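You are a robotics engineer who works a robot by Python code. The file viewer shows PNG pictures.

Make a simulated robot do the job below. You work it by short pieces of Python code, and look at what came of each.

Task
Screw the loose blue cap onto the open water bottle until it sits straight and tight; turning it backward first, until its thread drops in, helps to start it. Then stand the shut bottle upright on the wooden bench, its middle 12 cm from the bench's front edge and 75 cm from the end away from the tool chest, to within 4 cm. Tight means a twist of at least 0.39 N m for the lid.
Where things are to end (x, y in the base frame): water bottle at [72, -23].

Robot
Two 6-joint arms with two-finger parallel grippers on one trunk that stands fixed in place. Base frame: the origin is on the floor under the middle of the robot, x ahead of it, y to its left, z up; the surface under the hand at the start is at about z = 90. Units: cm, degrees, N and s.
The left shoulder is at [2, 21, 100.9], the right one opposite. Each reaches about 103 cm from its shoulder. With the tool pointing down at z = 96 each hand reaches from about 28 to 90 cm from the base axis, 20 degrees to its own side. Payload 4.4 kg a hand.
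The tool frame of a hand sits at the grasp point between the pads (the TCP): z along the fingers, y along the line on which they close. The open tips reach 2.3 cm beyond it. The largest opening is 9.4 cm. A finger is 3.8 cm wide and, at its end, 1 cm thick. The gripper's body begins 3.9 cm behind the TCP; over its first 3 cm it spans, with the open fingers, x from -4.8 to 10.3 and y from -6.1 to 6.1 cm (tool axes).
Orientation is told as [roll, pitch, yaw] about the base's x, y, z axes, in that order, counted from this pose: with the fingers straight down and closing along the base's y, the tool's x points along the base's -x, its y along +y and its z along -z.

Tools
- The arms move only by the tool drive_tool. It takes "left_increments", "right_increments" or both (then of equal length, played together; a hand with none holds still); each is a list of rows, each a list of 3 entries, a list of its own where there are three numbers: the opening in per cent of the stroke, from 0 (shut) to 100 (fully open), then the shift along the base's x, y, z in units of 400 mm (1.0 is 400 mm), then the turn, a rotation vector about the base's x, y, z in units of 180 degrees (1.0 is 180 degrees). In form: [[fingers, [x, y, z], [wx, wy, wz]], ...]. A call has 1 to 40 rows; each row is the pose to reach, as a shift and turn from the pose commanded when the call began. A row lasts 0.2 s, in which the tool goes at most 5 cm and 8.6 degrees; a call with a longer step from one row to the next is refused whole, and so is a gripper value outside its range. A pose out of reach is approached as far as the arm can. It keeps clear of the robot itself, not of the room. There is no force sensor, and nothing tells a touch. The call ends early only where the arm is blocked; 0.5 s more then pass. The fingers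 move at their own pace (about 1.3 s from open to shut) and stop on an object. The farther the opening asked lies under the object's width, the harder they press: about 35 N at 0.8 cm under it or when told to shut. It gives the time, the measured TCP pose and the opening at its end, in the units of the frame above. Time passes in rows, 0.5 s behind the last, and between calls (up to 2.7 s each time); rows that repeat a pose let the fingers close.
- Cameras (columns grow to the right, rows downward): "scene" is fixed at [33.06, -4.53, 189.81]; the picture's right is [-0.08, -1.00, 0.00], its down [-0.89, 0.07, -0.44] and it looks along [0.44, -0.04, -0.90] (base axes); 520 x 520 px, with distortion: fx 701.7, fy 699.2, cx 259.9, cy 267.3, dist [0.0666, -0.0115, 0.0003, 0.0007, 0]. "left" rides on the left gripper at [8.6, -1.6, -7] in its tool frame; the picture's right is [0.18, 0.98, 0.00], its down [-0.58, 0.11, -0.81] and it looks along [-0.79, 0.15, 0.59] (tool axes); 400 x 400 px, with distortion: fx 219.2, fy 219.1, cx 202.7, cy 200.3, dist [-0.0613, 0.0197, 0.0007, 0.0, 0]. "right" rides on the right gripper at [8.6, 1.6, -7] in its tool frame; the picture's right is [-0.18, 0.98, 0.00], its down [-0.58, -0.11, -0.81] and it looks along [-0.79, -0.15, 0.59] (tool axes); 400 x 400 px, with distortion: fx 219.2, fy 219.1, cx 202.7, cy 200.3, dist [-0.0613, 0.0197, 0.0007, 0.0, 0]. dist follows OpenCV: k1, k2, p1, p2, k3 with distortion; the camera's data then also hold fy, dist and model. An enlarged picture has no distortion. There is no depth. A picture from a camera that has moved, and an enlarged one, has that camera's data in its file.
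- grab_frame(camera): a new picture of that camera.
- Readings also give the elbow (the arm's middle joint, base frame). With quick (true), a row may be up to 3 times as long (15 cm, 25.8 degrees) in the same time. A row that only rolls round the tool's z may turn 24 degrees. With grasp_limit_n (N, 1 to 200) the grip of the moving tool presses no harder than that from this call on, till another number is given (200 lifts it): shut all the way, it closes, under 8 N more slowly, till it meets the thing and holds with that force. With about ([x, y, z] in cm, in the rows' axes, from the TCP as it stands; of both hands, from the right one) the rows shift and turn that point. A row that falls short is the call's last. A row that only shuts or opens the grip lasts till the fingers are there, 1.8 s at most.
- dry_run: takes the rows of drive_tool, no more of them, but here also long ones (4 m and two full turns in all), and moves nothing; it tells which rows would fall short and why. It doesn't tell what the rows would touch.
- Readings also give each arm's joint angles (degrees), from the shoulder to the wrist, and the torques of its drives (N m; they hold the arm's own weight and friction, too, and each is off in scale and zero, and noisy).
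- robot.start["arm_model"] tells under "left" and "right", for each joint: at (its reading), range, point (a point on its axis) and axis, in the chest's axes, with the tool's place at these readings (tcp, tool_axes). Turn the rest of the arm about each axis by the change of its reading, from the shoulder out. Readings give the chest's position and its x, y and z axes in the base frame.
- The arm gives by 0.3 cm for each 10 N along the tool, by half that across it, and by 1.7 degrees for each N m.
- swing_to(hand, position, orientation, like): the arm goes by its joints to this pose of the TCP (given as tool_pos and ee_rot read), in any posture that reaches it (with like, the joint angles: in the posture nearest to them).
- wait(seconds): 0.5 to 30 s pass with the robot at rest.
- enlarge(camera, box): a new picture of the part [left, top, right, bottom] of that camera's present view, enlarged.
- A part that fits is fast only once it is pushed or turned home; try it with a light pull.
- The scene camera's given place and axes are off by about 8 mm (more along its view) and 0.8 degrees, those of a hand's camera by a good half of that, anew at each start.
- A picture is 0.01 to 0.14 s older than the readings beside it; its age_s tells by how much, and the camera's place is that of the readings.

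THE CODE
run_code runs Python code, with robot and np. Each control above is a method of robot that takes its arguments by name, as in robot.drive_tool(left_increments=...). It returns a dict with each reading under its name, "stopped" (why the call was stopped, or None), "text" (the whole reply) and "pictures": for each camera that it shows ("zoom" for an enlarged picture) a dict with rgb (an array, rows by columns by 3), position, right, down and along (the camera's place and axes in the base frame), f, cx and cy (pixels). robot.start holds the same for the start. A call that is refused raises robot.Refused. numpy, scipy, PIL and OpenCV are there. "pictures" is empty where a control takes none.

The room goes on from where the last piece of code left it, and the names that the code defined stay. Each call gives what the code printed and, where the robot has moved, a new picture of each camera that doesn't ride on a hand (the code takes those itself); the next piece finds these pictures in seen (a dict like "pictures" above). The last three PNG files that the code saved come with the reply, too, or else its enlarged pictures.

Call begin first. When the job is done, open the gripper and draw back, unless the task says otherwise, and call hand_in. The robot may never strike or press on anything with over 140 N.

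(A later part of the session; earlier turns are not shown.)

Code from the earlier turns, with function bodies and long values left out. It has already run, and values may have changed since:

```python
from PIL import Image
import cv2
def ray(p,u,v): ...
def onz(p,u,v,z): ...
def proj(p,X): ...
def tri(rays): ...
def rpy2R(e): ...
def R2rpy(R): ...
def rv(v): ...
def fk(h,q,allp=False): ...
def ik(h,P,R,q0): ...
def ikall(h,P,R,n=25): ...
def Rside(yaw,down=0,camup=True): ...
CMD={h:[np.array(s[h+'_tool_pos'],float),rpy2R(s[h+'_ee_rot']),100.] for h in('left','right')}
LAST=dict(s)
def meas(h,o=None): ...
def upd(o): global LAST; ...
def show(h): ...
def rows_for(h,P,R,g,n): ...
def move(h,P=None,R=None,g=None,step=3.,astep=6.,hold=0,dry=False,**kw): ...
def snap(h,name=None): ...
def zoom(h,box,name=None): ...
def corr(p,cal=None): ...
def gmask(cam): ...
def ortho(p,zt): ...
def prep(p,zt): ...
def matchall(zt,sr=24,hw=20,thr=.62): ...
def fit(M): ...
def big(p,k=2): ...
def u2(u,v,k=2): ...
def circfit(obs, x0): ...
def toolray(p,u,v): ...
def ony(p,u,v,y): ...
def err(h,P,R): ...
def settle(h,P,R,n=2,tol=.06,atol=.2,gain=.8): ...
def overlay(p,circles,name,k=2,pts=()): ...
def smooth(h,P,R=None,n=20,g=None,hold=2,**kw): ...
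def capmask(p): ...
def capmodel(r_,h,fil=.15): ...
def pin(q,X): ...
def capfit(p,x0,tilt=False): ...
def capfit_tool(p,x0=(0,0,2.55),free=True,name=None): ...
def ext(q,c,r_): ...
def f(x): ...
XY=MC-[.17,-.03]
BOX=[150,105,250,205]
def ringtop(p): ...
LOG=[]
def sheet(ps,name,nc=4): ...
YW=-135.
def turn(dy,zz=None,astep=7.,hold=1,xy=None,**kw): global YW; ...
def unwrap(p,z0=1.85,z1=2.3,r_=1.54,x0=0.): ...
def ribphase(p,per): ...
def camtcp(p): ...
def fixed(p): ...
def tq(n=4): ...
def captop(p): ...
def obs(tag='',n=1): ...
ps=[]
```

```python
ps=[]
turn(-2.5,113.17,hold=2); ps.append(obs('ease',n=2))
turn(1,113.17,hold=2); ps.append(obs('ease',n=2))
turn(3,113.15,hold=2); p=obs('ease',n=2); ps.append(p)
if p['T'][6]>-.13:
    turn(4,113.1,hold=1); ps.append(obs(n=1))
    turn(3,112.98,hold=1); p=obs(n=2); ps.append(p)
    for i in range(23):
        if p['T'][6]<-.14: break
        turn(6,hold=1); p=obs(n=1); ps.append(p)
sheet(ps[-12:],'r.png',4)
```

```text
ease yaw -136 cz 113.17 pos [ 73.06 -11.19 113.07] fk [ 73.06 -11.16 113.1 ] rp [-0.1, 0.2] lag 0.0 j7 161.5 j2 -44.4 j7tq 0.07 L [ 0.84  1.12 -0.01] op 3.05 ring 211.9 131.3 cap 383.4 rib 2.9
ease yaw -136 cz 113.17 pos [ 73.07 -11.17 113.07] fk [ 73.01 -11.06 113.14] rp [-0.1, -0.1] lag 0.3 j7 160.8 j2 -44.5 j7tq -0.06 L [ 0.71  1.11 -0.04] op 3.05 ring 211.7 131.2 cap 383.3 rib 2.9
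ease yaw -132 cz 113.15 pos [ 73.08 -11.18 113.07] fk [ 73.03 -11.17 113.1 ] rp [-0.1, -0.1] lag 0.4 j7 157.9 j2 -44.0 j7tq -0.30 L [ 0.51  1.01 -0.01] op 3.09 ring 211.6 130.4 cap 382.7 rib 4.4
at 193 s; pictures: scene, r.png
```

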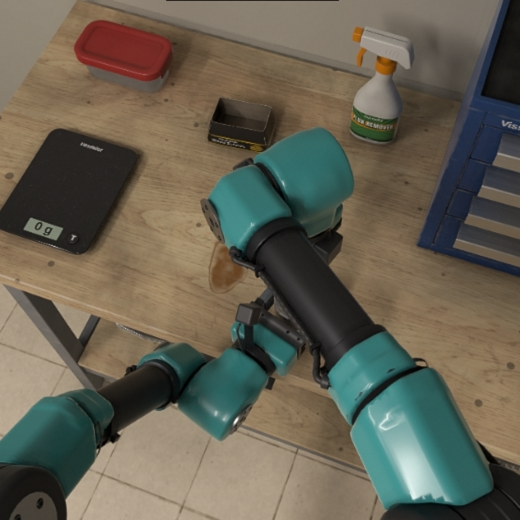

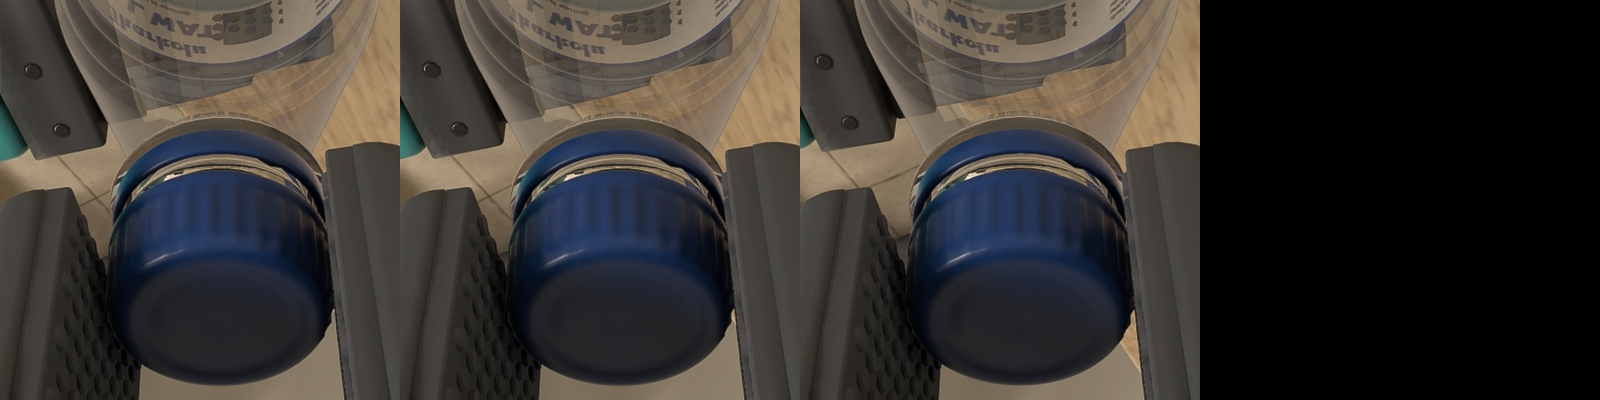

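```python
ps=[]
turn(-2.5,113.17,hold=1)
for zz in (113.24,113.3,113.36):
    turn(0,zz,hold=2); p=obs('pull',n=2); ps.append(p)
    if p['ring'][1]<128.5: break
if p['ring'][1]<128.5:
    turn(8,hold=1); ps.append(obs(n=1))
    turn(6,113.15,hold=1); ps.append(obs(n=1))
    turn(0,112.98,hold=1); p=obs(n=2); ps.append(p)
    for i in range(26):
        if p['T'][6]<-.14: break
        turn(6,hold=1); p=obs(n=1); ps.append(p)
sheet(ps[-12:],'r.png',4)
```

```text
pull yaw -135 cz 113.24 pos [ 73.   -11.18 113.22] fk [ 73.03 -11.24 113.28] rp [0.0, 0.0] lag 0.0 j7 160.1 j2 -45.8 j7tq 0.08 L [ 0.84  1.12 -0.05] op 3.09 ring 209.6 123.5 cap 382.8 rib 4.5
 yaw -127 cz 113.24 pos [ 73.02 -11.14 113.23] fk [ 73.04 -11.13 113.28] rp [-0.1, -0.1] lag 0.1 j7 152.2 j2 -44.3 j7tq -0.03 L [0.72 0.93 0.05] op 3.09 ring 213.8 125.5 cap 382.7 rib 4.2
 yaw -121 cz 113.15 pos [ 73.07 -11.08 113.15] fk [ 73.06 -11.22 113.18] rp [-0.1, -0.2] lag -0.1 j7 146.0 j2 -44.8 j7tq 0.00 L [ 0.76  1.1  -0.07] op 3.09 ring 212.4 129.6 cap 383.0 rib 4.0
 yaw -121 cz 112.98 pos [ 73.05 -11.08 113.12] fk [ 73.03 -11.17 113.1 ] rp [-0.1, -0.1] lag -0.1 j7 146.0 j2 -41.9 j7tq 0.06 L [ 0.79  1.06 -0.01] op 3.09 ring 212.0 131.1 cap 382.9 rib 4.0
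 yaw -115 cz 112.98 pos [ 73.04 -11.08 113.11] fk [ 73.04 -11.19 113.15] rp [-0.1, 0.0] lag 0.3 j7 140.3 j2 -41.1 j7tq 0.08 L [ 0.97  1.18 -0.01] op 3.09 ring 210.9 131.6 cap 382.7 rib 4.0
 yaw -109 cz 112.98 pos [ 73.03 -11.07 113.11] fk [ 73.01 -11.18 113.09] rp [0.0, 0.0] lag 0.2 j7 134.3 j2 -40.9 j7tq 0.06 L [ 0.98  1.24 -0.02] op 3.09 ring 213.1 131.3 cap 382.9 rib 3.8
 yaw -103 cz 112.98 pos [ 73.02 -11.08 113.11] fk [ 73.01 -11.18 113.09] rp [-0.1, 0.1] lag 0.1 j7 128.2 j2 -41.6 j7tq 0.11 L [0.95 1.14 0.03] op 3.09 ring 214.0 130.5 cap 383.4 rib 3.7
 yaw -97 cz 112.98 pos [ 72.91 -11.11 113.19] fk [ 73.02 -11.2  113.1 ] rp [0.1, 0.1] lag -0.1 j7 122.1 j2 -40.8 j7tq 0.14 L [0.95 1.15 0.05] op 3.09 ring 214.2 130.2 cap 383.7 rib 3.6
 yaw -91 cz 112.98 pos [ 73.02 -11.11 113.17] fk [ 73.1  -11.17 113.16] rp [-0.1, 0.0] lag 0.1 j7 116.2 j2 -40.5 j7tq 0.08 L [0.93 1.32 0.  ] op 3.09 ring 211.8 130.9 cap 384.0 rib 3.5
 yaw -85 cz 112.98 pos [ 73.   -11.1  113.16] fk [ 73.06 -11.16 113.1 ] rp [-0.1, 0.1] lag 0.0 j7 110.2 j2 -41.0 j7tq -0.05 L [0.99 1.28 0.01] op 3.09 ring 213.4 130.4 cap 384.4 rib 3.3
 yaw -79 cz 112.98 pos [ 72.98 -11.1  113.16] fk [ 73.02 -11.2  113.15] rp [0.0, 0.1] lag 0.0 j7 104.1 j2 -41.2 j7tq 0.00 L [0.95 1.26 0.  ] op 3.09 ring 215.2 129.9 cap 384.6 rib 3.2
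 yaw -73 cz 112.98 pos [ 72.97 -11.11 113.16] fk [ 73.06 -11.21 113.17] rp [0.0, 0.1] lag 0.0 j7 98.1 j2 -41.3 j7tq 0.00 L [ 0.96  1.19 -0.02] op 3.09 ring 216.8 129.3 cap 384.6 rib 3.0
 yaw -67 cz 112.98 pos [ 72.97 -11.11 113.16] fk [ 73.06 -11.21 113.17] rp [-0.1, 0.1] lag -0.1 j7 92.1 j2 -40.6 j7tq 0.08 L [0.97 1.12 0.06] op 3.09 ring 218.1 129.0 cap 26308.0 rib 3.0
 yaw -61 cz 112.98 pos [ 73.01 -11.1  113.16] fk [ 73.07 -11.16 113.1 ] rp [0.0, 0.1] lag 0.1 j7 86.0 j2 -40.9 j7tq -0.02 L [0.95 1.32 0.05] op 3.09 ring 215.8 129.1 cap 751949.8 rib 2.7
 yaw -55 cz 112.98 pos [ 73.   -11.1  113.16] fk [ 73.06 -11.21 113.17] rp [0.0, 0.1] lag 0.1 j7 80.2 j2 -42.5 j7tq 0.02 L [0.93 1.08 0.02] op 3.09 ring 219.0 128.4 cap 717370.3 rib 2.1
 yaw -49 cz 112.98 pos [ 73.   -11.1  113.16] fk [ 73.06 -11.21 113.17] rp [0.0, 0.0] lag 0.5 j7 74.5 j2 -42.2 j7tq 0.11 L [0.97 1.13 0.04] op 3.09 ring 220.2 128.1 cap 763665.2 rib 1.8
 yaw -43 cz 112.98 pos [ 73.   -11.1  113.16] fk [ 73.06 -11.21 113.17] rp [0.0, 0.0] lag 0.1 j7 68.2 j2 -42.1 j7tq 0.05 L [0.97 1.12 0.04] op 3.09 ring 221.7 128.3 cap 632396.4 rib 0.0
 yaw -37 cz 112.98 pos [ 72.93 -11.14 113.2 ] fk [ 73.   -11.13 113.21] rp [0.1, -0.1] lag -0.1 j7 62.1 j2 -42.2 j7tq -0.06 L [1.07 0.93 0.13] op 3.09 ring 222.3 128.1 cap 384.9 rib -1.1
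 yaw -31 cz 112.98 pos [ 72.96 -11.14 113.19] fk [ 73.05 -11.18 113.1 ] rp [0.1, 0.0] lag 0.2 j7 56.3 j2 -41.5 j7tq 0.03 L [1.06 1.02 0.06] op 3.09 ring 223.0 128.2 cap 384.5 rib -1.8
 yaw -25 cz 112.98 pos [ 72.98 -11.15 113.19] fk [ 73.05 -11.18 113.1 ] rp [0.1, 0.0] lag 0.0 j7 50.1 j2 -42.2 j7tq 0.14 L [0.91 0.96 0.04] op 3.09 ring 225.7 127.6 cap 384.1 rib -1.8
 yaw -19 cz 112.98 pos [ 73.07 -11.19 113.12] fk [ 73.04 -11.16 113.09] rp [0.2, 0.1] lag 0.2 j7 44.2 j2 -40.4 j7tq -0.03 L [1.11 1.19 0.16] op 3.09 ring 225.8 127.9 cap 384.3 rib -1.8
 yaw -13 cz 112.98 pos [ 73.   -11.02 113.15] fk [ 73.09 -11.12 113.13] rp [-0.2, -0.1] lag 0.0 j7 38.3 j2 -42.9 j7tq -0.03 L [0.89 0.98 0.04] op 3.09 ring 227.1 127.6 cap 384.2 rib -2.3
 yaw -7 cz 112.98 pos [ 73.01 -11.02 113.15] fk [ 73.06 -11.12 113.17] rp [-0.1, -0.1] lag 0.3 j7 32.5 j2 -42.2 j7tq -0.01 L [1.02 1.21 0.03] op 3.09 ring 227.5 127.0 cap 384.0 rib -2.3
 yaw -1 cz 112.98 pos [ 73.   -11.   113.14] fk [ 73.04 -11.09 113.16] rp [0.0, -0.1] lag 0.1 j7 26.3 j2 -42.3 j7tq -0.01 L [1.   1.21 0.  ] op 3.09 ring 227.6 128.3 cap 383.1 rib -2.7
 yaw 5 cz 112.98 pos [ 72.97 -10.99 113.15] fk [ 73.02 -11.12 113.21] rp [0.0, -0.2] lag 0.4 j7 20.6 j2 -39.9 j7tq -0.01 L [1.12 1.06 0.04] op 3.09 ring 226.5 129.3 cap 383.0 rib -2.6
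 yaw 11 cz 112.98 pos [ 72.96 -10.98 113.15] fk [ 73.01 -11.09 113.15] rp [0.1, -0.2] lag 0.2 j7 14.4 j2 -42.2 j7tq 0.05 L [1.1  0.96 0.12] op 3.09 ring 226.7 130.0 cap 383.0 rib -2.6
 yaw 17 cz 112.98 pos [ 72.95 -10.97 113.15] fk [ 73.   -11.07 113.09] rp [-0.1, -0.3] lag -0.1 j7 8.2 j2 -42.0 j7tq 0.07 L [1.16 0.98 0.11] op 3.09 ring 226.6 130.7 cap 382.9 rib -3.4
 yaw 23 cz 112.98 pos [ 72.97 -10.97 113.15] fk [ 73.04 -11.08 113.15] rp [-0.1, -0.3] lag 0.1 j7 2.4 j2 -41.7 j7tq 0.06 L [1.04 1.19 0.08] op 3.09 ring 228.3 131.1 cap 382.9 rib -4.1
 yaw 29 cz 112.98 pos [ 72.9  -10.99 113.02] fk [ 73.04 -11.08 113.15] rp [-0.1, -0.3] lag 0.4 j7 -3.3 j2 -42.0 j7tq 0.12 L [1.02 1.18 0.07] op 3.09 ring 228.6 131.5 cap 383.1 rib -3.3
 yaw 35 cz 112.98 pos [ 72.9  -10.98 113.02] fk [ 73.04 -11.08 113.15] rp [-0.1, -0.3] lag 0.1 j7 -9.6 j2 -41.8 j7tq 0.04 L [1.   1.18 0.04] op 3.09 ring 228.0 131.8 cap 383.5 rib -3.5
at 212 s; pictures: scene, r.png
```

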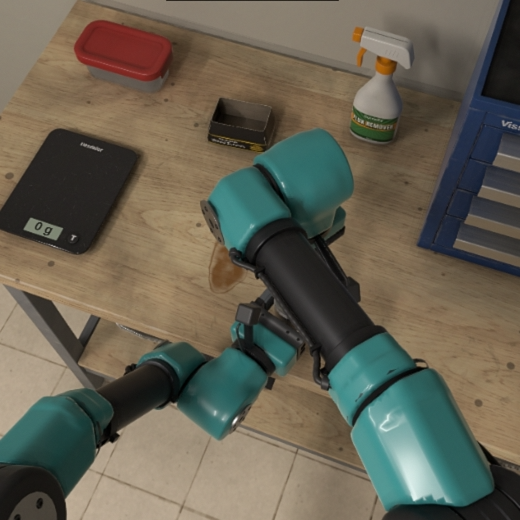

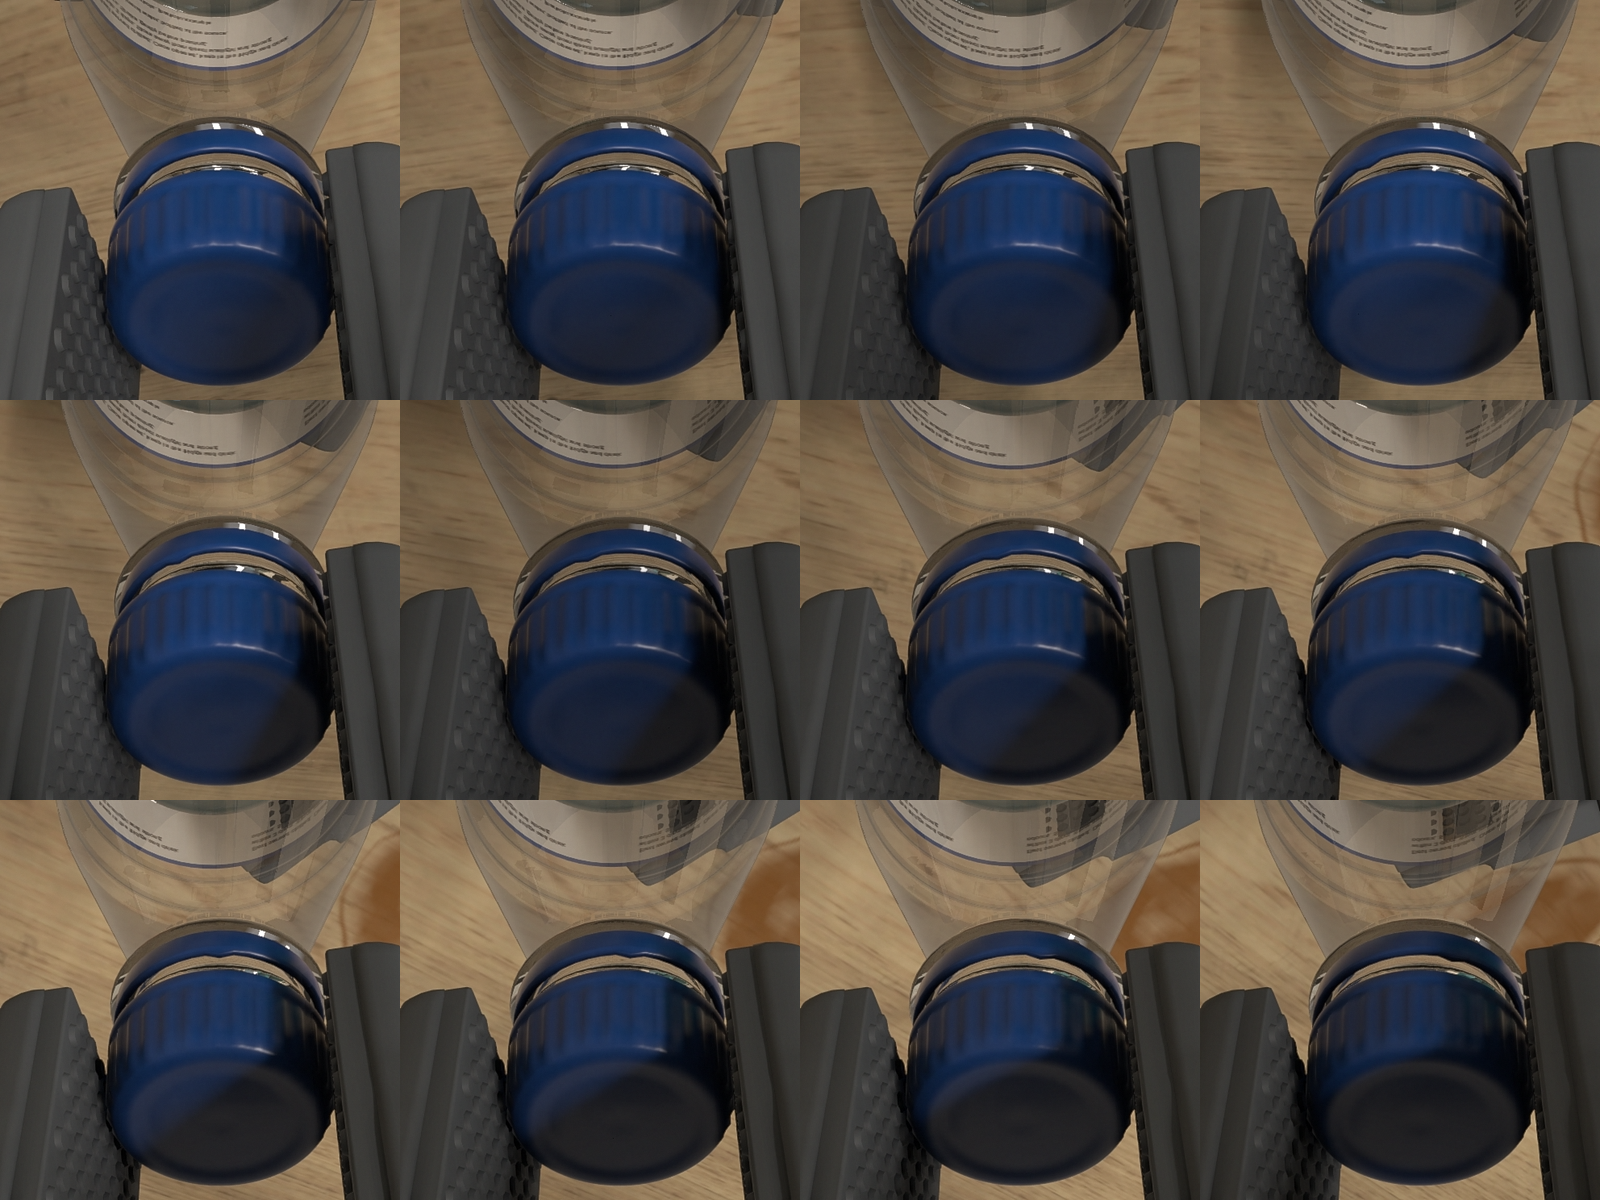

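```python
def obs(tag='',n=1,quiet=False):
    T=tq(n); p=fixed(zoom('right',BOX)); q=LAST['right_joint angles']; F=fk('right',q)[0]
    rt=ringtop(p); lag=(YW-LAST['right_ee_rot'][2]+180)%360-180
    print('%s yaw %.0f cz %.2f z %.2f/%.2f'%(tag,YW,CMD['right'][0][2],p['tcp'][2],F[2]),'lag %.1f'%lag,'j7 %.0f'%q[6],'j2 %.1f tq7 %.2f'%(T[1],T[6]),'L %.2f %.2f %.2f'%tuple(T[11:]),'op',LAST['right_opening'],'ring %.1f %.1f'%rt,'cap %.1f'%min(captop(p),999),'rib %.1f'%ribphase(p,12)[0])
    p['T']=T; p['ring']=rt; LOG.append((tag,p)); return p
XY=XY+[-.05,.06]
ps=[]
while YW<189:
    turn(6,xy=XY,hold=1); p=obs(); ps.append(p)
    if p['T'][6]<-.15 or p['ring'][1]>136: break
sheet(ps[::-2][::-1][-12:],'r.png',4)
```

```text
yaw 41 cz 112.98 z 113.12/113.14 lag 0.0 j7 -16 j2 -39.8 tq7 -0.06 L 1.16 1.16 0.15 op 3.09 ring 227.4 132.8 cap 383.8 rib 5.1
 yaw 47 cz 112.98 z 113.12/113.08 lag -0.1 j7 -22 j2 -39.7 tq7 -0.09 L 1.31 0.87 0.14 op 3.09 ring 228.7 134.3 cap 384.2 rib 4.8
 yaw 53 cz 112.98 z 113.12/113.14 lag 0.0 j7 -28 j2 -39.5 tq7 0.04 L 1.09 1.02 0.12 op 3.09 ring 227.5 133.8 cap 384.3 rib 5.1
 yaw 59 cz 112.98 z 113.12/113.20 lag 0.1 j7 -34 j2 -40.7 tq7 -0.05 L 1.17 1.20 0.10 op 3.09 ring 227.5 134.5 cap 384.4 rib 5.2
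 yaw 65 cz 112.98 z 113.12/113.19 lag 0.2 j7 -40 j2 -39.3 tq7 0.01 L 0.94 1.05 0.08 op 3.09 ring 226.5 133.7 cap 384.6 rib 5.6
 yaw 71 cz 112.98 z 113.12/113.18 lag 0.0 j7 -46 j2 -39.8 tq7 0.12 L 1.01 1.37 0.13 op 3.09 ring 226.9 134.5 cap 384.8 rib 5.8
 yaw 77 cz 112.98 z 113.12/113.15 lag 0.2 j7 -51 j2 -40.5 tq7 0.02 L 1.06 1.01 0.08 op 3.09 ring 226.5 134.5 cap 385.0 rib -5.5
 yaw 83 cz 112.98 z 113.11/113.14 lag 0.1 j7 -58 j2 -41.5 tq7 -0.06 L 1.13 0.98 0.06 op 3.09 ring 226.5 135.6 cap 385.0 rib -5.8
 yaw 89 cz 112.98 z 113.12/113.12 lag 0.2 j7 -64 j2 -40.7 tq7 0.04 L 1.20 1.27 0.13 op 3.09 ring 225.4 134.3 cap 386.1 rib -5.5
 yaw 95 cz 112.98 z 113.12/113.18 lag 0.3 j7 -69 j2 -42.1 tq7 0.00 L 0.94 0.99 -0.02 op 3.09 ring 226.0 134.8 cap 387.0 rib -5.5
 yaw 101 cz 112.98 z 113.11/113.13 lag 0.2 j7 -76 j2 -41.1 tq7 0.10 L 1.04 1.16 0.01 op 3.09 ring 225.8 135.2 cap 387.0 rib -5.6
 yaw 107 cz 112.98 z 113.11/113.13 lag 0.0 j7 -82 j2 -42.0 tq7 -0.05 L 0.94 1.14 0.06 op 3.09 ring 221.9 135.9 cap 385.5 rib -5.5
 yaw 113 cz 112.98 z 113.11/113.19 lag 0.1 j7 -88 j2 -41.4 tq7 0.02 L 0.93 1.23 0.04 op 3.09 ring 220.5 136.3 cap 999.0 rib -5.5
at 220 s; pictures: scene, r.png
```

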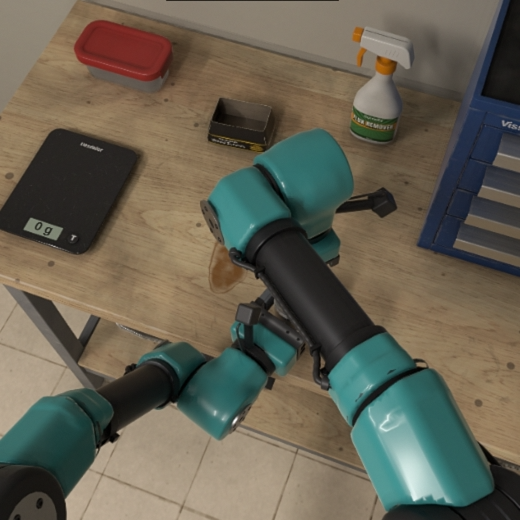

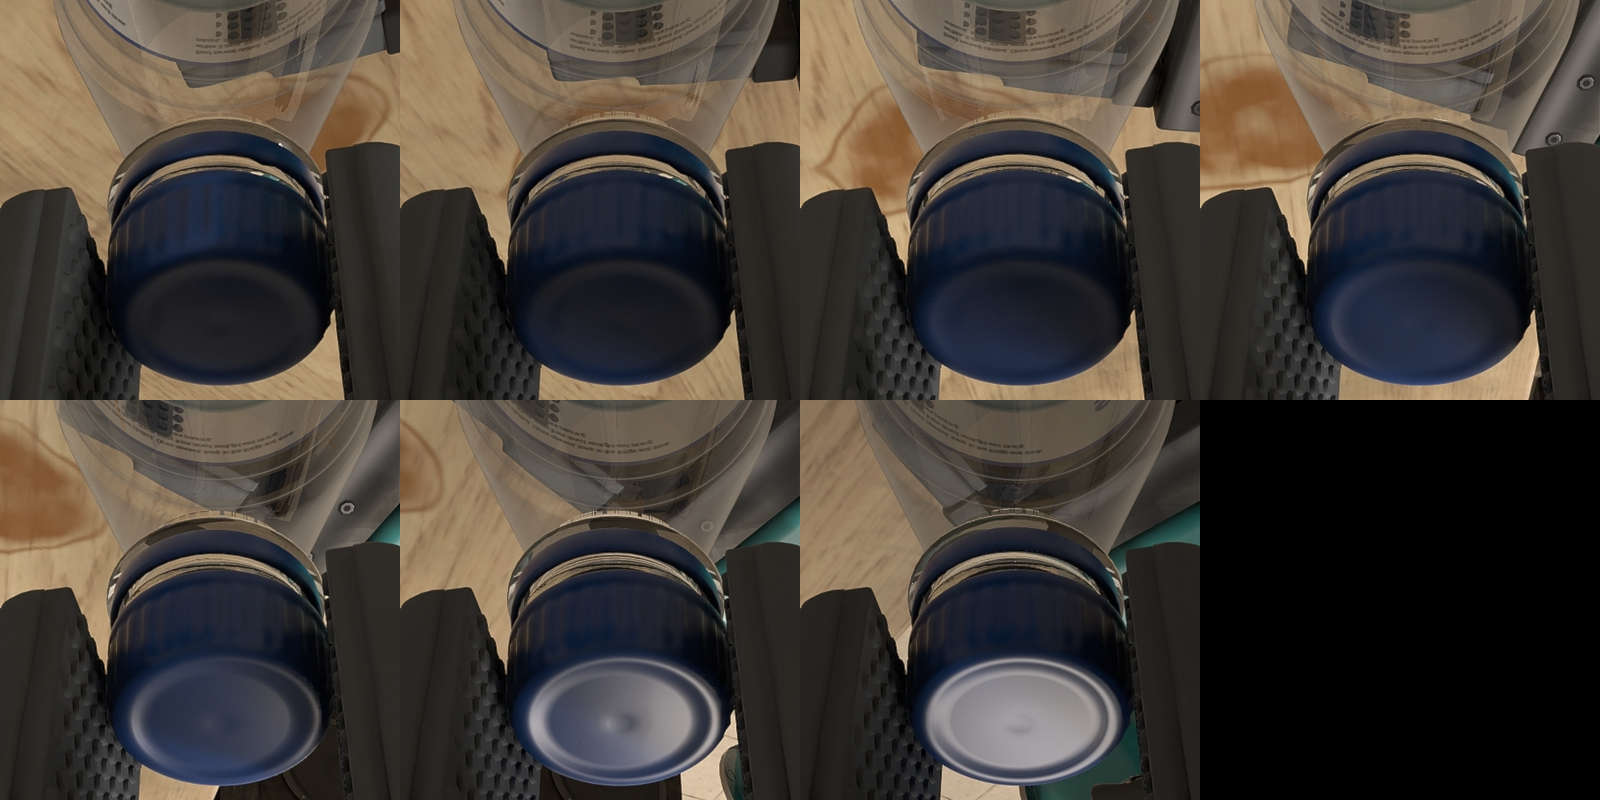

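```python
ps=[]
while YW<189:
    turn(6,hold=1); p=obs(); ps.append(p)
    if p['T'][6]<-.15: break
sheet(ps[-12:],'r.png',4)
```

```text
yaw 119 cz 112.98 z 113.11/113.14 lag 0.3 j7 -94 j2 -42.7 tq7 0.04 L 0.77 1.31 0.03 op 3.09 ring 214.6 135.9 cap 999.0 rib -5.6
 yaw 125 cz 112.98 z 113.11/113.14 lag -0.1 j7 -100 j2 -43.8 tq7 -0.03 L 0.83 1.23 -0.01 op 3.09 ring 212.0 135.1 cap 999.0 rib -5.8
 yaw 131 cz 112.98 z 113.11/113.15 lag 0.1 j7 -106 j2 -44.3 tq7 0.12 L 0.84 1.16 -0.01 op 3.09 ring 211.7 134.4 cap 391.2 rib -5.9
 yaw 137 cz 112.98 z 113.12/113.15 lag 0.0 j7 -112 j2 -44.2 tq7 0.00 L 0.81 1.17 -0.05 op 3.09 ring 212.5 133.0 cap 389.0 rib -5.7
 yaw 143 cz 112.98 z 113.11/113.20 lag 0.1 j7 -118 j2 -41.8 tq7 0.04 L 0.93 1.19 0.09 op 3.09 ring 211.2 136.0 cap 394.8 rib -5.8
 yaw 149 cz 112.98 z 113.26/113.16 lag 0.0 j7 -124 j2 -44.1 tq7 0.17 L 0.70 1.27 -0.11 op 3.09 ring 215.2 134.7 cap 999.0 rib -6.0
 yaw 155 cz 112.98 z 113.10/113.14 lag 0.2 j7 -130 j2 -43.0 tq7 0.02 L 0.73 1.25 -0.06 op 3.09 ring 216.3 134.0 cap 999.0 rib 5.9
 yaw 161 cz 112.98 z 113.10/113.15 lag 0.2 j7 -136 j2 -42.5 tq7 0.00 L 0.95 1.21 -0.02 op 3.09 ring 218.7 132.8 cap 999.0 rib 6.0
 yaw 167 cz 112.98 z 113.10/113.09 lag 0.2 j7 -142 j2 -39.9 tq7 0.14 L 0.89 1.21 0.04 op 3.09 ring 220.6 131.7 cap 385.1 rib 5.8
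 yaw 173 cz 112.98 z 113.10/113.20 lag 0.1 j7 -148 j2 -42.8 tq7 0.01 L 0.91 1.25 0.00 op 3.09 ring 221.3 131.0 cap 385.1 rib 5.7
 yaw 179 cz 112.98 z 113.10/113.20 lag -0.1 j7 -154 j2 -41.9 tq7 0.01 L 0.90 1.14 0.01 op 3.09 ring 216.5 129.8 cap 385.9 rib 5.6
 yaw 185 cz 112.98 z 113.10/113.14 lag 0.1 j7 -160 j2 -40.7 tq7 -0.03 L 0.84 1.09 0.03 op 3.09 ring 215.6 129.9 cap 386.1 rib 5.7
 yaw 191 cz 112.98 z 113.10/113.14 lag 0.4 j7 -165 j2 -40.8 tq7 0.05 L 0.88 1.10 0.00 op 3.09 ring 215.5 129.8 cap 385.1 rib 5.7
at 227 s; pictures: scene, r.png
```

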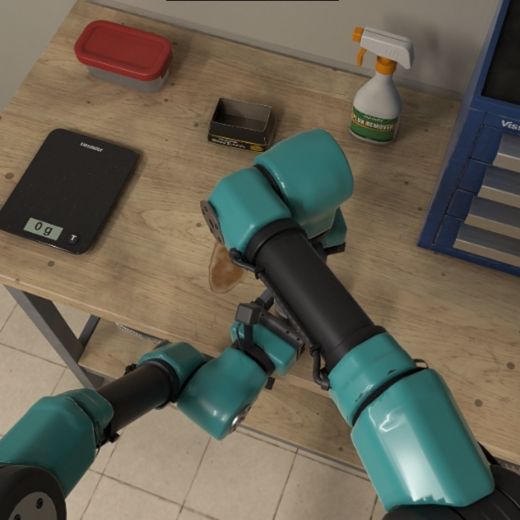

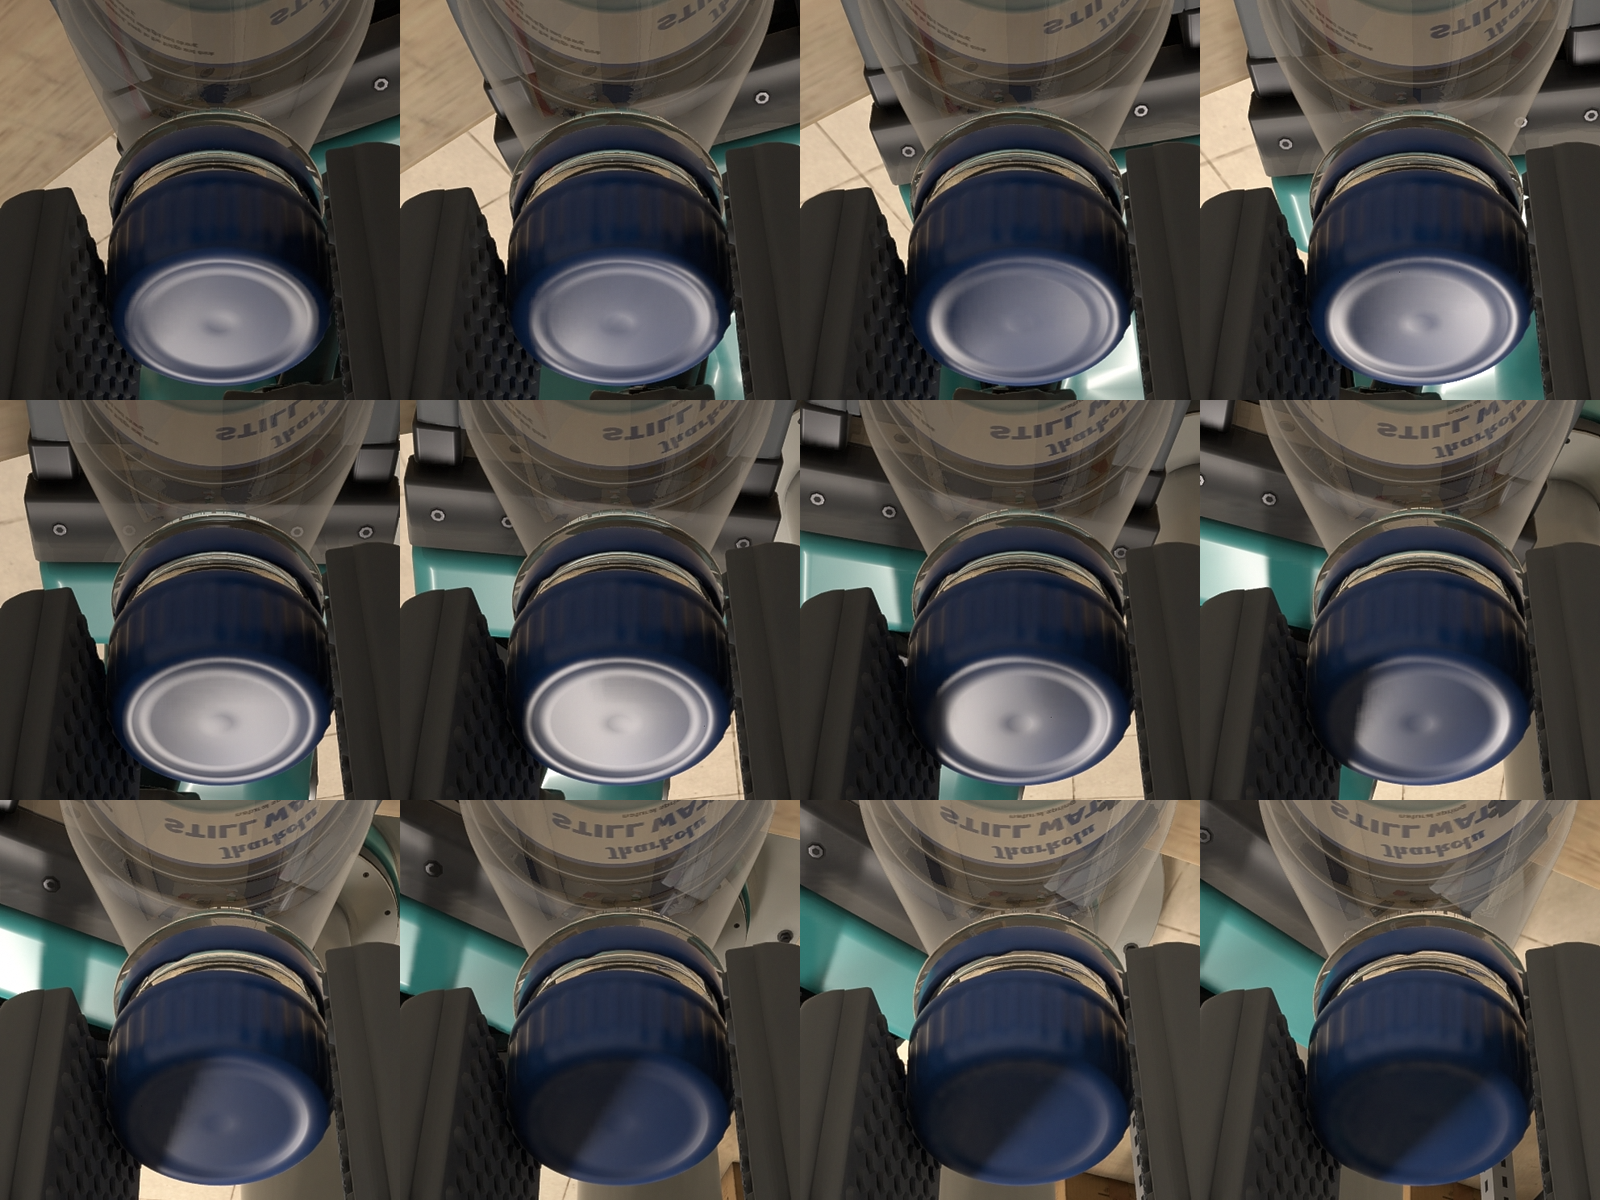

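```python
ps=[]
for i in range(4):
    turn(-10,hold=1); p=obs(n=2); ps.append(p)
    if abs(p['T'][6])>.25: break
for zz in (113.15,113.3,113.4):
    turn(0,zz,hold=2); p=obs('pull',n=2); ps.append(p)
    if p['T'][1]<-48: break
sheet(ps,'r.png',4)
```

```text
yaw 181 cz 112.98 z 113.10/113.14 lag 0.2 j7 -156 j2 -42.2 tq7 0.01 L 0.88 1.16 -0.03 op 3.09 ring 212.8 129.6 cap 386.1 rib 5.7
 yaw 171 cz 112.98 z 113.10/113.20 lag 0.0 j7 -146 j2 -41.7 tq7 0.03 L 0.95 1.10 0.04 op 3.09 ring 219.1 132.8 cap 385.3 rib 5.8
 yaw 161 cz 112.98 z 113.09/113.14 lag -0.1 j7 -136 j2 -41.9 tq7 0.05 L 0.89 1.19 0.03 op 3.09 ring 218.2 133.6 cap 397.4 rib 5.9
 yaw 151 cz 112.98 z 113.07/113.14 lag 0.2 j7 -126 j2 -41.7 tq7 0.06 L 0.93 1.18 -0.03 op 3.09 ring 215.2 134.9 cap 999.0 rib -6.0
pull yaw 151 cz 113.15 z 113.07/113.14 lag 0.1 j7 -126 j2 -46.1 tq7 0.04 L 0.72 1.10 -0.08 op 3.09 ring 215.5 135.0 cap 999.0 rib -6.0
pull yaw 151 cz 113.30 z 113.21/113.19 lag 0.1 j7 -126 j2 -49.8 tq7 0.06 L 0.73 0.48 -0.01 op 3.09 ring 215.4 134.3 cap 999.0 rib -6.0
at 234 s; pictures: scene, r.png
```

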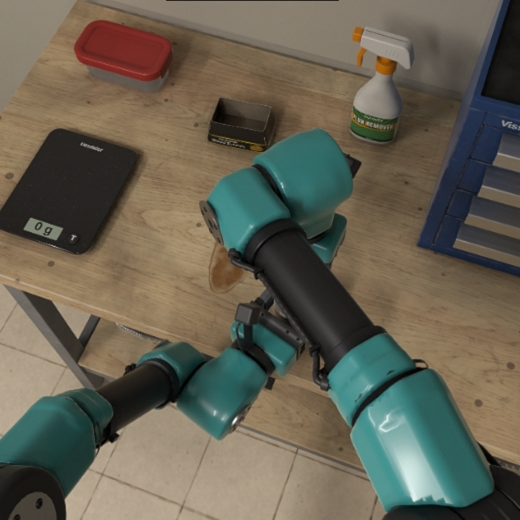

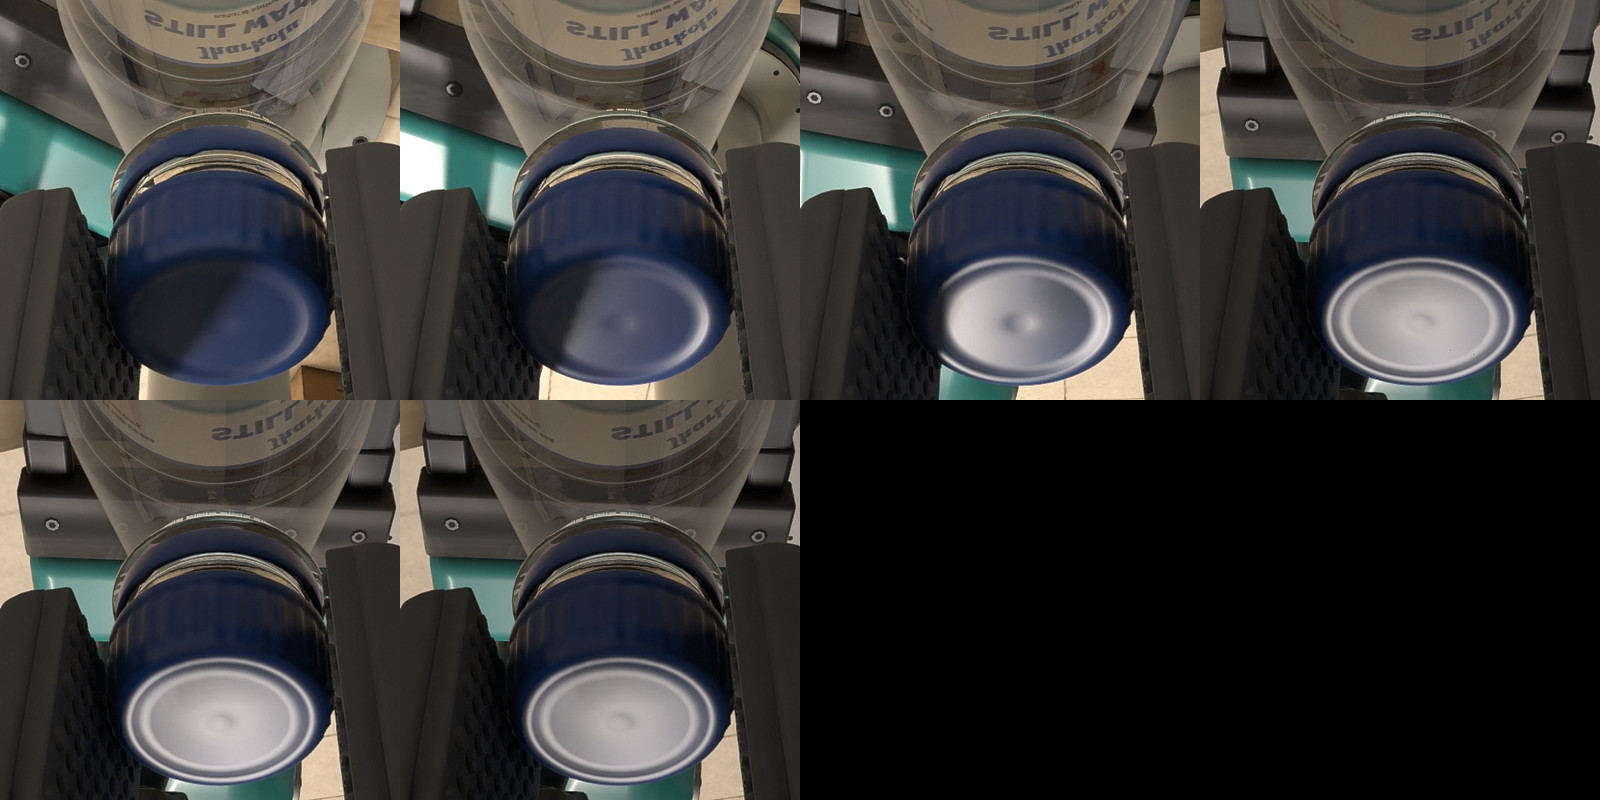

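```python
ps=[]; cz=113.0
turn(0,cz,hold=1)
while YW>-135:
    dy=max(-18,-140-YW); cz+=dy/360*.28
    turn(dy,cz,hold=1); p=obs(n=2); ps.append(p)
    cz+=np.clip((p['T'][1]+43.2)*.025,-.05,.05)
    if abs(p['T'][6])>.26: break
sheet(ps[-16:],'r.png',4)
```

```text
yaw 133 cz 112.99 z 113.03/113.14 lag 0.1 j7 -108 j2 -42.1 tq7 0.03 L 0.96 1.11 -0.03 op 3.09 ring 213.7 137.9 cap 392.2 rib -5.8
 yaw 115 cz 113.00 z 113.08/113.09 lag 0.3 j7 -90 j2 -42.8 tq7 0.01 L 1.11 1.09 0.11 op 3.09 ring 215.4 140.3 cap 999.0 rib -5.6
 yaw 97 cz 112.99 z 112.98/113.06 lag 0.2 j7 -71 j2 -42.0 tq7 0.05 L 1.23 1.04 0.10 op 3.09 ring 228.4 138.0 cap 387.0 rib -5.4
 yaw 79 cz 113.01 z 113.03/113.03 lag 0.2 j7 -54 j2 -45.1 tq7 0.07 L 1.20 1.00 0.06 op 3.09 ring 229.6 138.8 cap 385.0 rib -5.6
 yaw 61 cz 112.95 z 112.99/113.05 lag 0.2 j7 -36 j2 -43.1 tq7 0.07 L 1.15 1.09 0.15 op 3.09 ring 230.5 139.2 cap 384.5 rib 5.3
 yaw 43 cz 112.94 z 112.97/113.03 lag 0.3 j7 -18 j2 -42.4 tq7 0.00 L 1.19 1.22 0.12 op 3.09 ring 229.7 138.0 cap 384.0 rib 5.2
 yaw 25 cz 112.94 z 112.95/113.05 lag 0.3 j7 0 j2 -44.8 tq7 0.04 L 1.23 1.00 0.13 op 3.09 ring 229.2 137.0 cap 383.2 rib -4.0
 yaw 7 cz 112.89 z 112.98/112.97 lag 0.3 j7 19 j2 -45.0 tq7 0.03 L 1.33 0.97 0.12 op 3.09 ring 224.6 135.7 cap 383.2 rib -2.6
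 yaw -11 cz 112.83 z 112.98/112.99 lag 0.2 j7 36 j2 -42.5 tq7 -0.01 L 1.10 1.05 0.04 op 3.09 ring 223.7 135.5 cap 384.5 rib -2.5
 yaw -29 cz 112.83 z 112.96/112.94 lag 0.1 j7 54 j2 -43.8 tq7 0.01 L 0.95 1.06 0.01 op 3.09 ring 221.6 136.8 cap 384.2 rib -1.9
 yaw -47 cz 112.80 z 112.95/112.87 lag 0.0 j7 72 j2 -44.7 tq7 0.01 L 1.02 0.93 0.01 op 3.09 ring 218.5 137.8 cap 999.0 rib 1.2
 yaw -65 cz 112.75 z 112.93/112.88 lag 0.1 j7 91 j2 -41.9 tq7 0.10 L 0.73 0.95 -0.11 op 3.09 ring 217.2 139.5 cap 999.0 rib 2.9
 yaw -83 cz 112.77 z 112.92/112.87 lag 0.2 j7 108 j2 -44.0 tq7 0.34 L 1.13 1.07 -0.13 op 3.1 ring 214.7 142.5 cap 385.6 rib 1.7
at 254 s; pictures: scene, r.png
```

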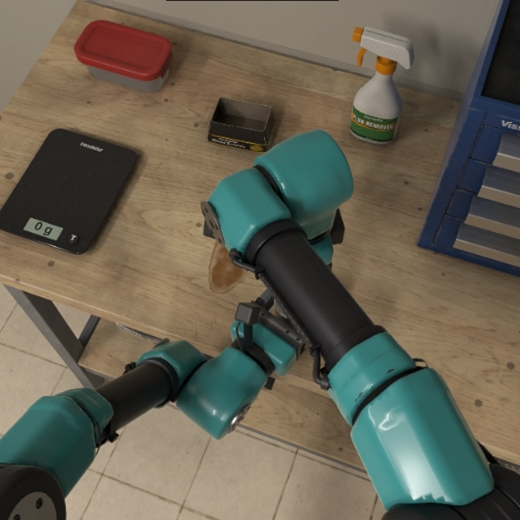

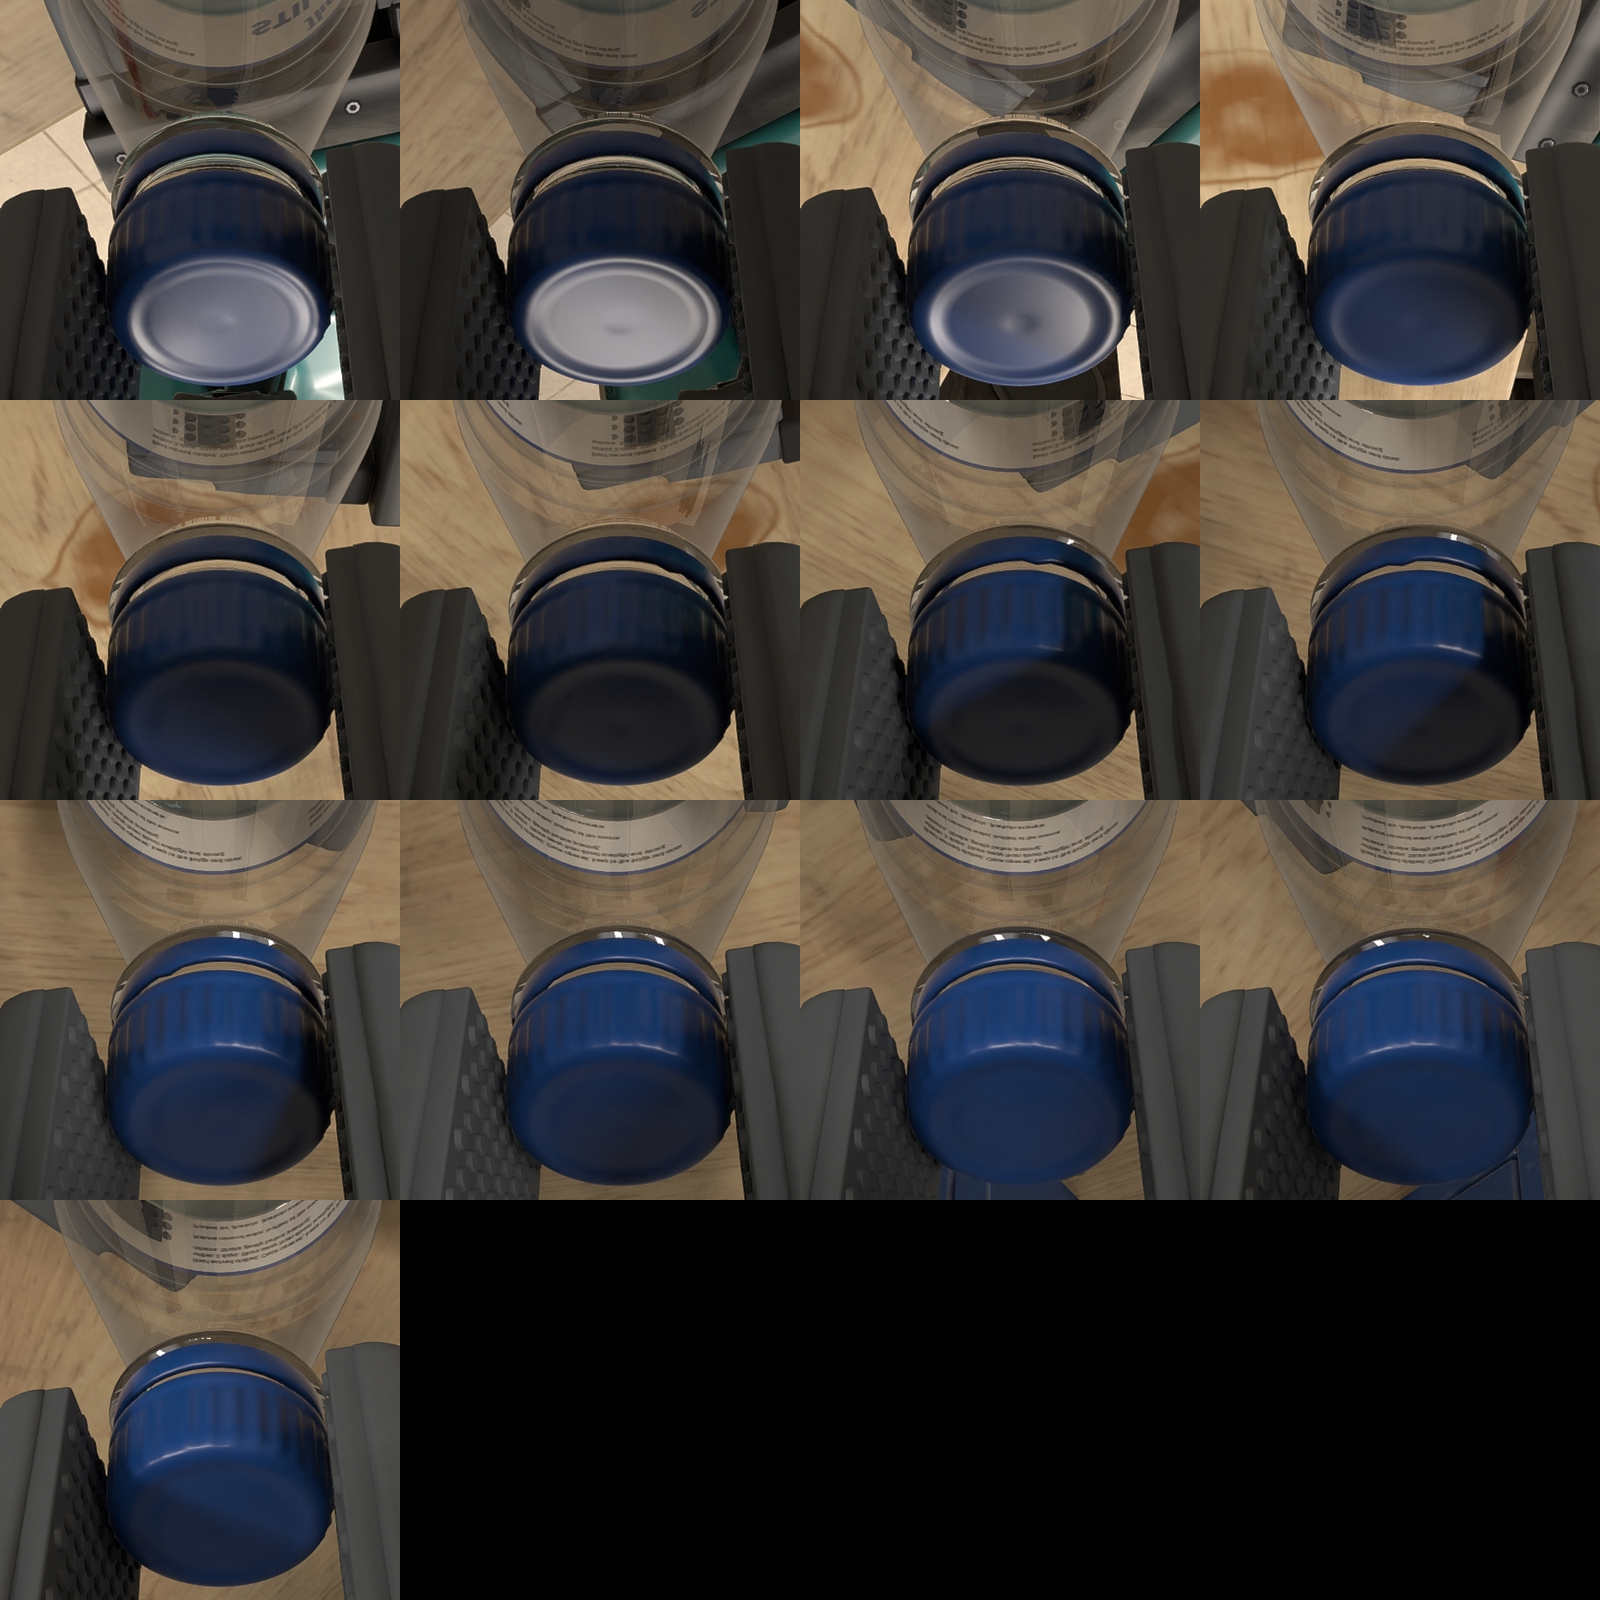

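```python
L_before=snap('left')
move('left',g=0,hold=3,grasp_limit_n=24); show('left')
move('right',g=0,hold=3,grasp_limit_n=32)
ps=[obs('grip',n=3)]
for i in range(14):
    turn(-2,hold=1); p=obs(n=3); ps.append(p)
    if p['T'][6]>.6: break
sheet(ps[-8:],'r.png',4)
a=snap('left'); Image.fromarray(np.hstack([big(L_before),big(a)])).save('l.png')
```

```text
left t 254.5 pos [72.77, -11.03, 98.54] rot [79.4, 89.9, -143.1] open 5.94 q [-11.9, 56.2, 0.0, 92.5, 142.5, 50.1, 4.0] tq [-11.01, -30.01, 0.24, -5.27, 0.83, 1.05, -0.05] | cmd [ 72.89 -10.9   98.45] [-138.   90.    0.]
grip yaw -83 cz 112.77 z 112.92/112.87 lag 0.2 j7 108 j2 -44.5 tq7 0.31 L 0.86 1.04 -0.03 op 3.05 ring 213.6 142.9 cap 385.6 rib 1.5
 yaw -85 cz 112.77 z 112.92/112.81 lag -0.2 j7 110 j2 -42.5 tq7 0.48 L 0.94 1.06 -0.02 op 3.05 ring 213.3 143.1 cap 385.6 rib 1.6
 yaw -87 cz 112.77 z 112.91/112.81 lag 0.1 j7 112 j2 -44.5 tq7 0.54 L 1.00 0.97 -0.04 op 3.05 ring 212.0 143.5 cap 385.5 rib 1.5
 yaw -89 cz 112.77 z 112.92/112.92 lag -0.3 j7 114 j2 -41.9 tq7 0.53 L 0.86 0.92 -0.08 op 3.05 ring 212.8 143.5 cap 385.4 rib 1.5
 yaw -91 cz 112.77 z 112.91/112.86 lag -0.1 j7 116 j2 -42.4 tq7 0.58 L 0.94 0.87 -0.05 op 3.05 ring 211.9 144.1 cap 385.2 rib 1.5
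 yaw -93 cz 112.77 z 112.92/112.91 lag -0.1 j7 118 j2 -44.5 tq7 0.66 L 0.93 0.83 -0.15 op 3.07 ring 211.8 144.2 cap 385.4 rib 1.5
at 264 s; pictures: scene, r.png, l.png
```

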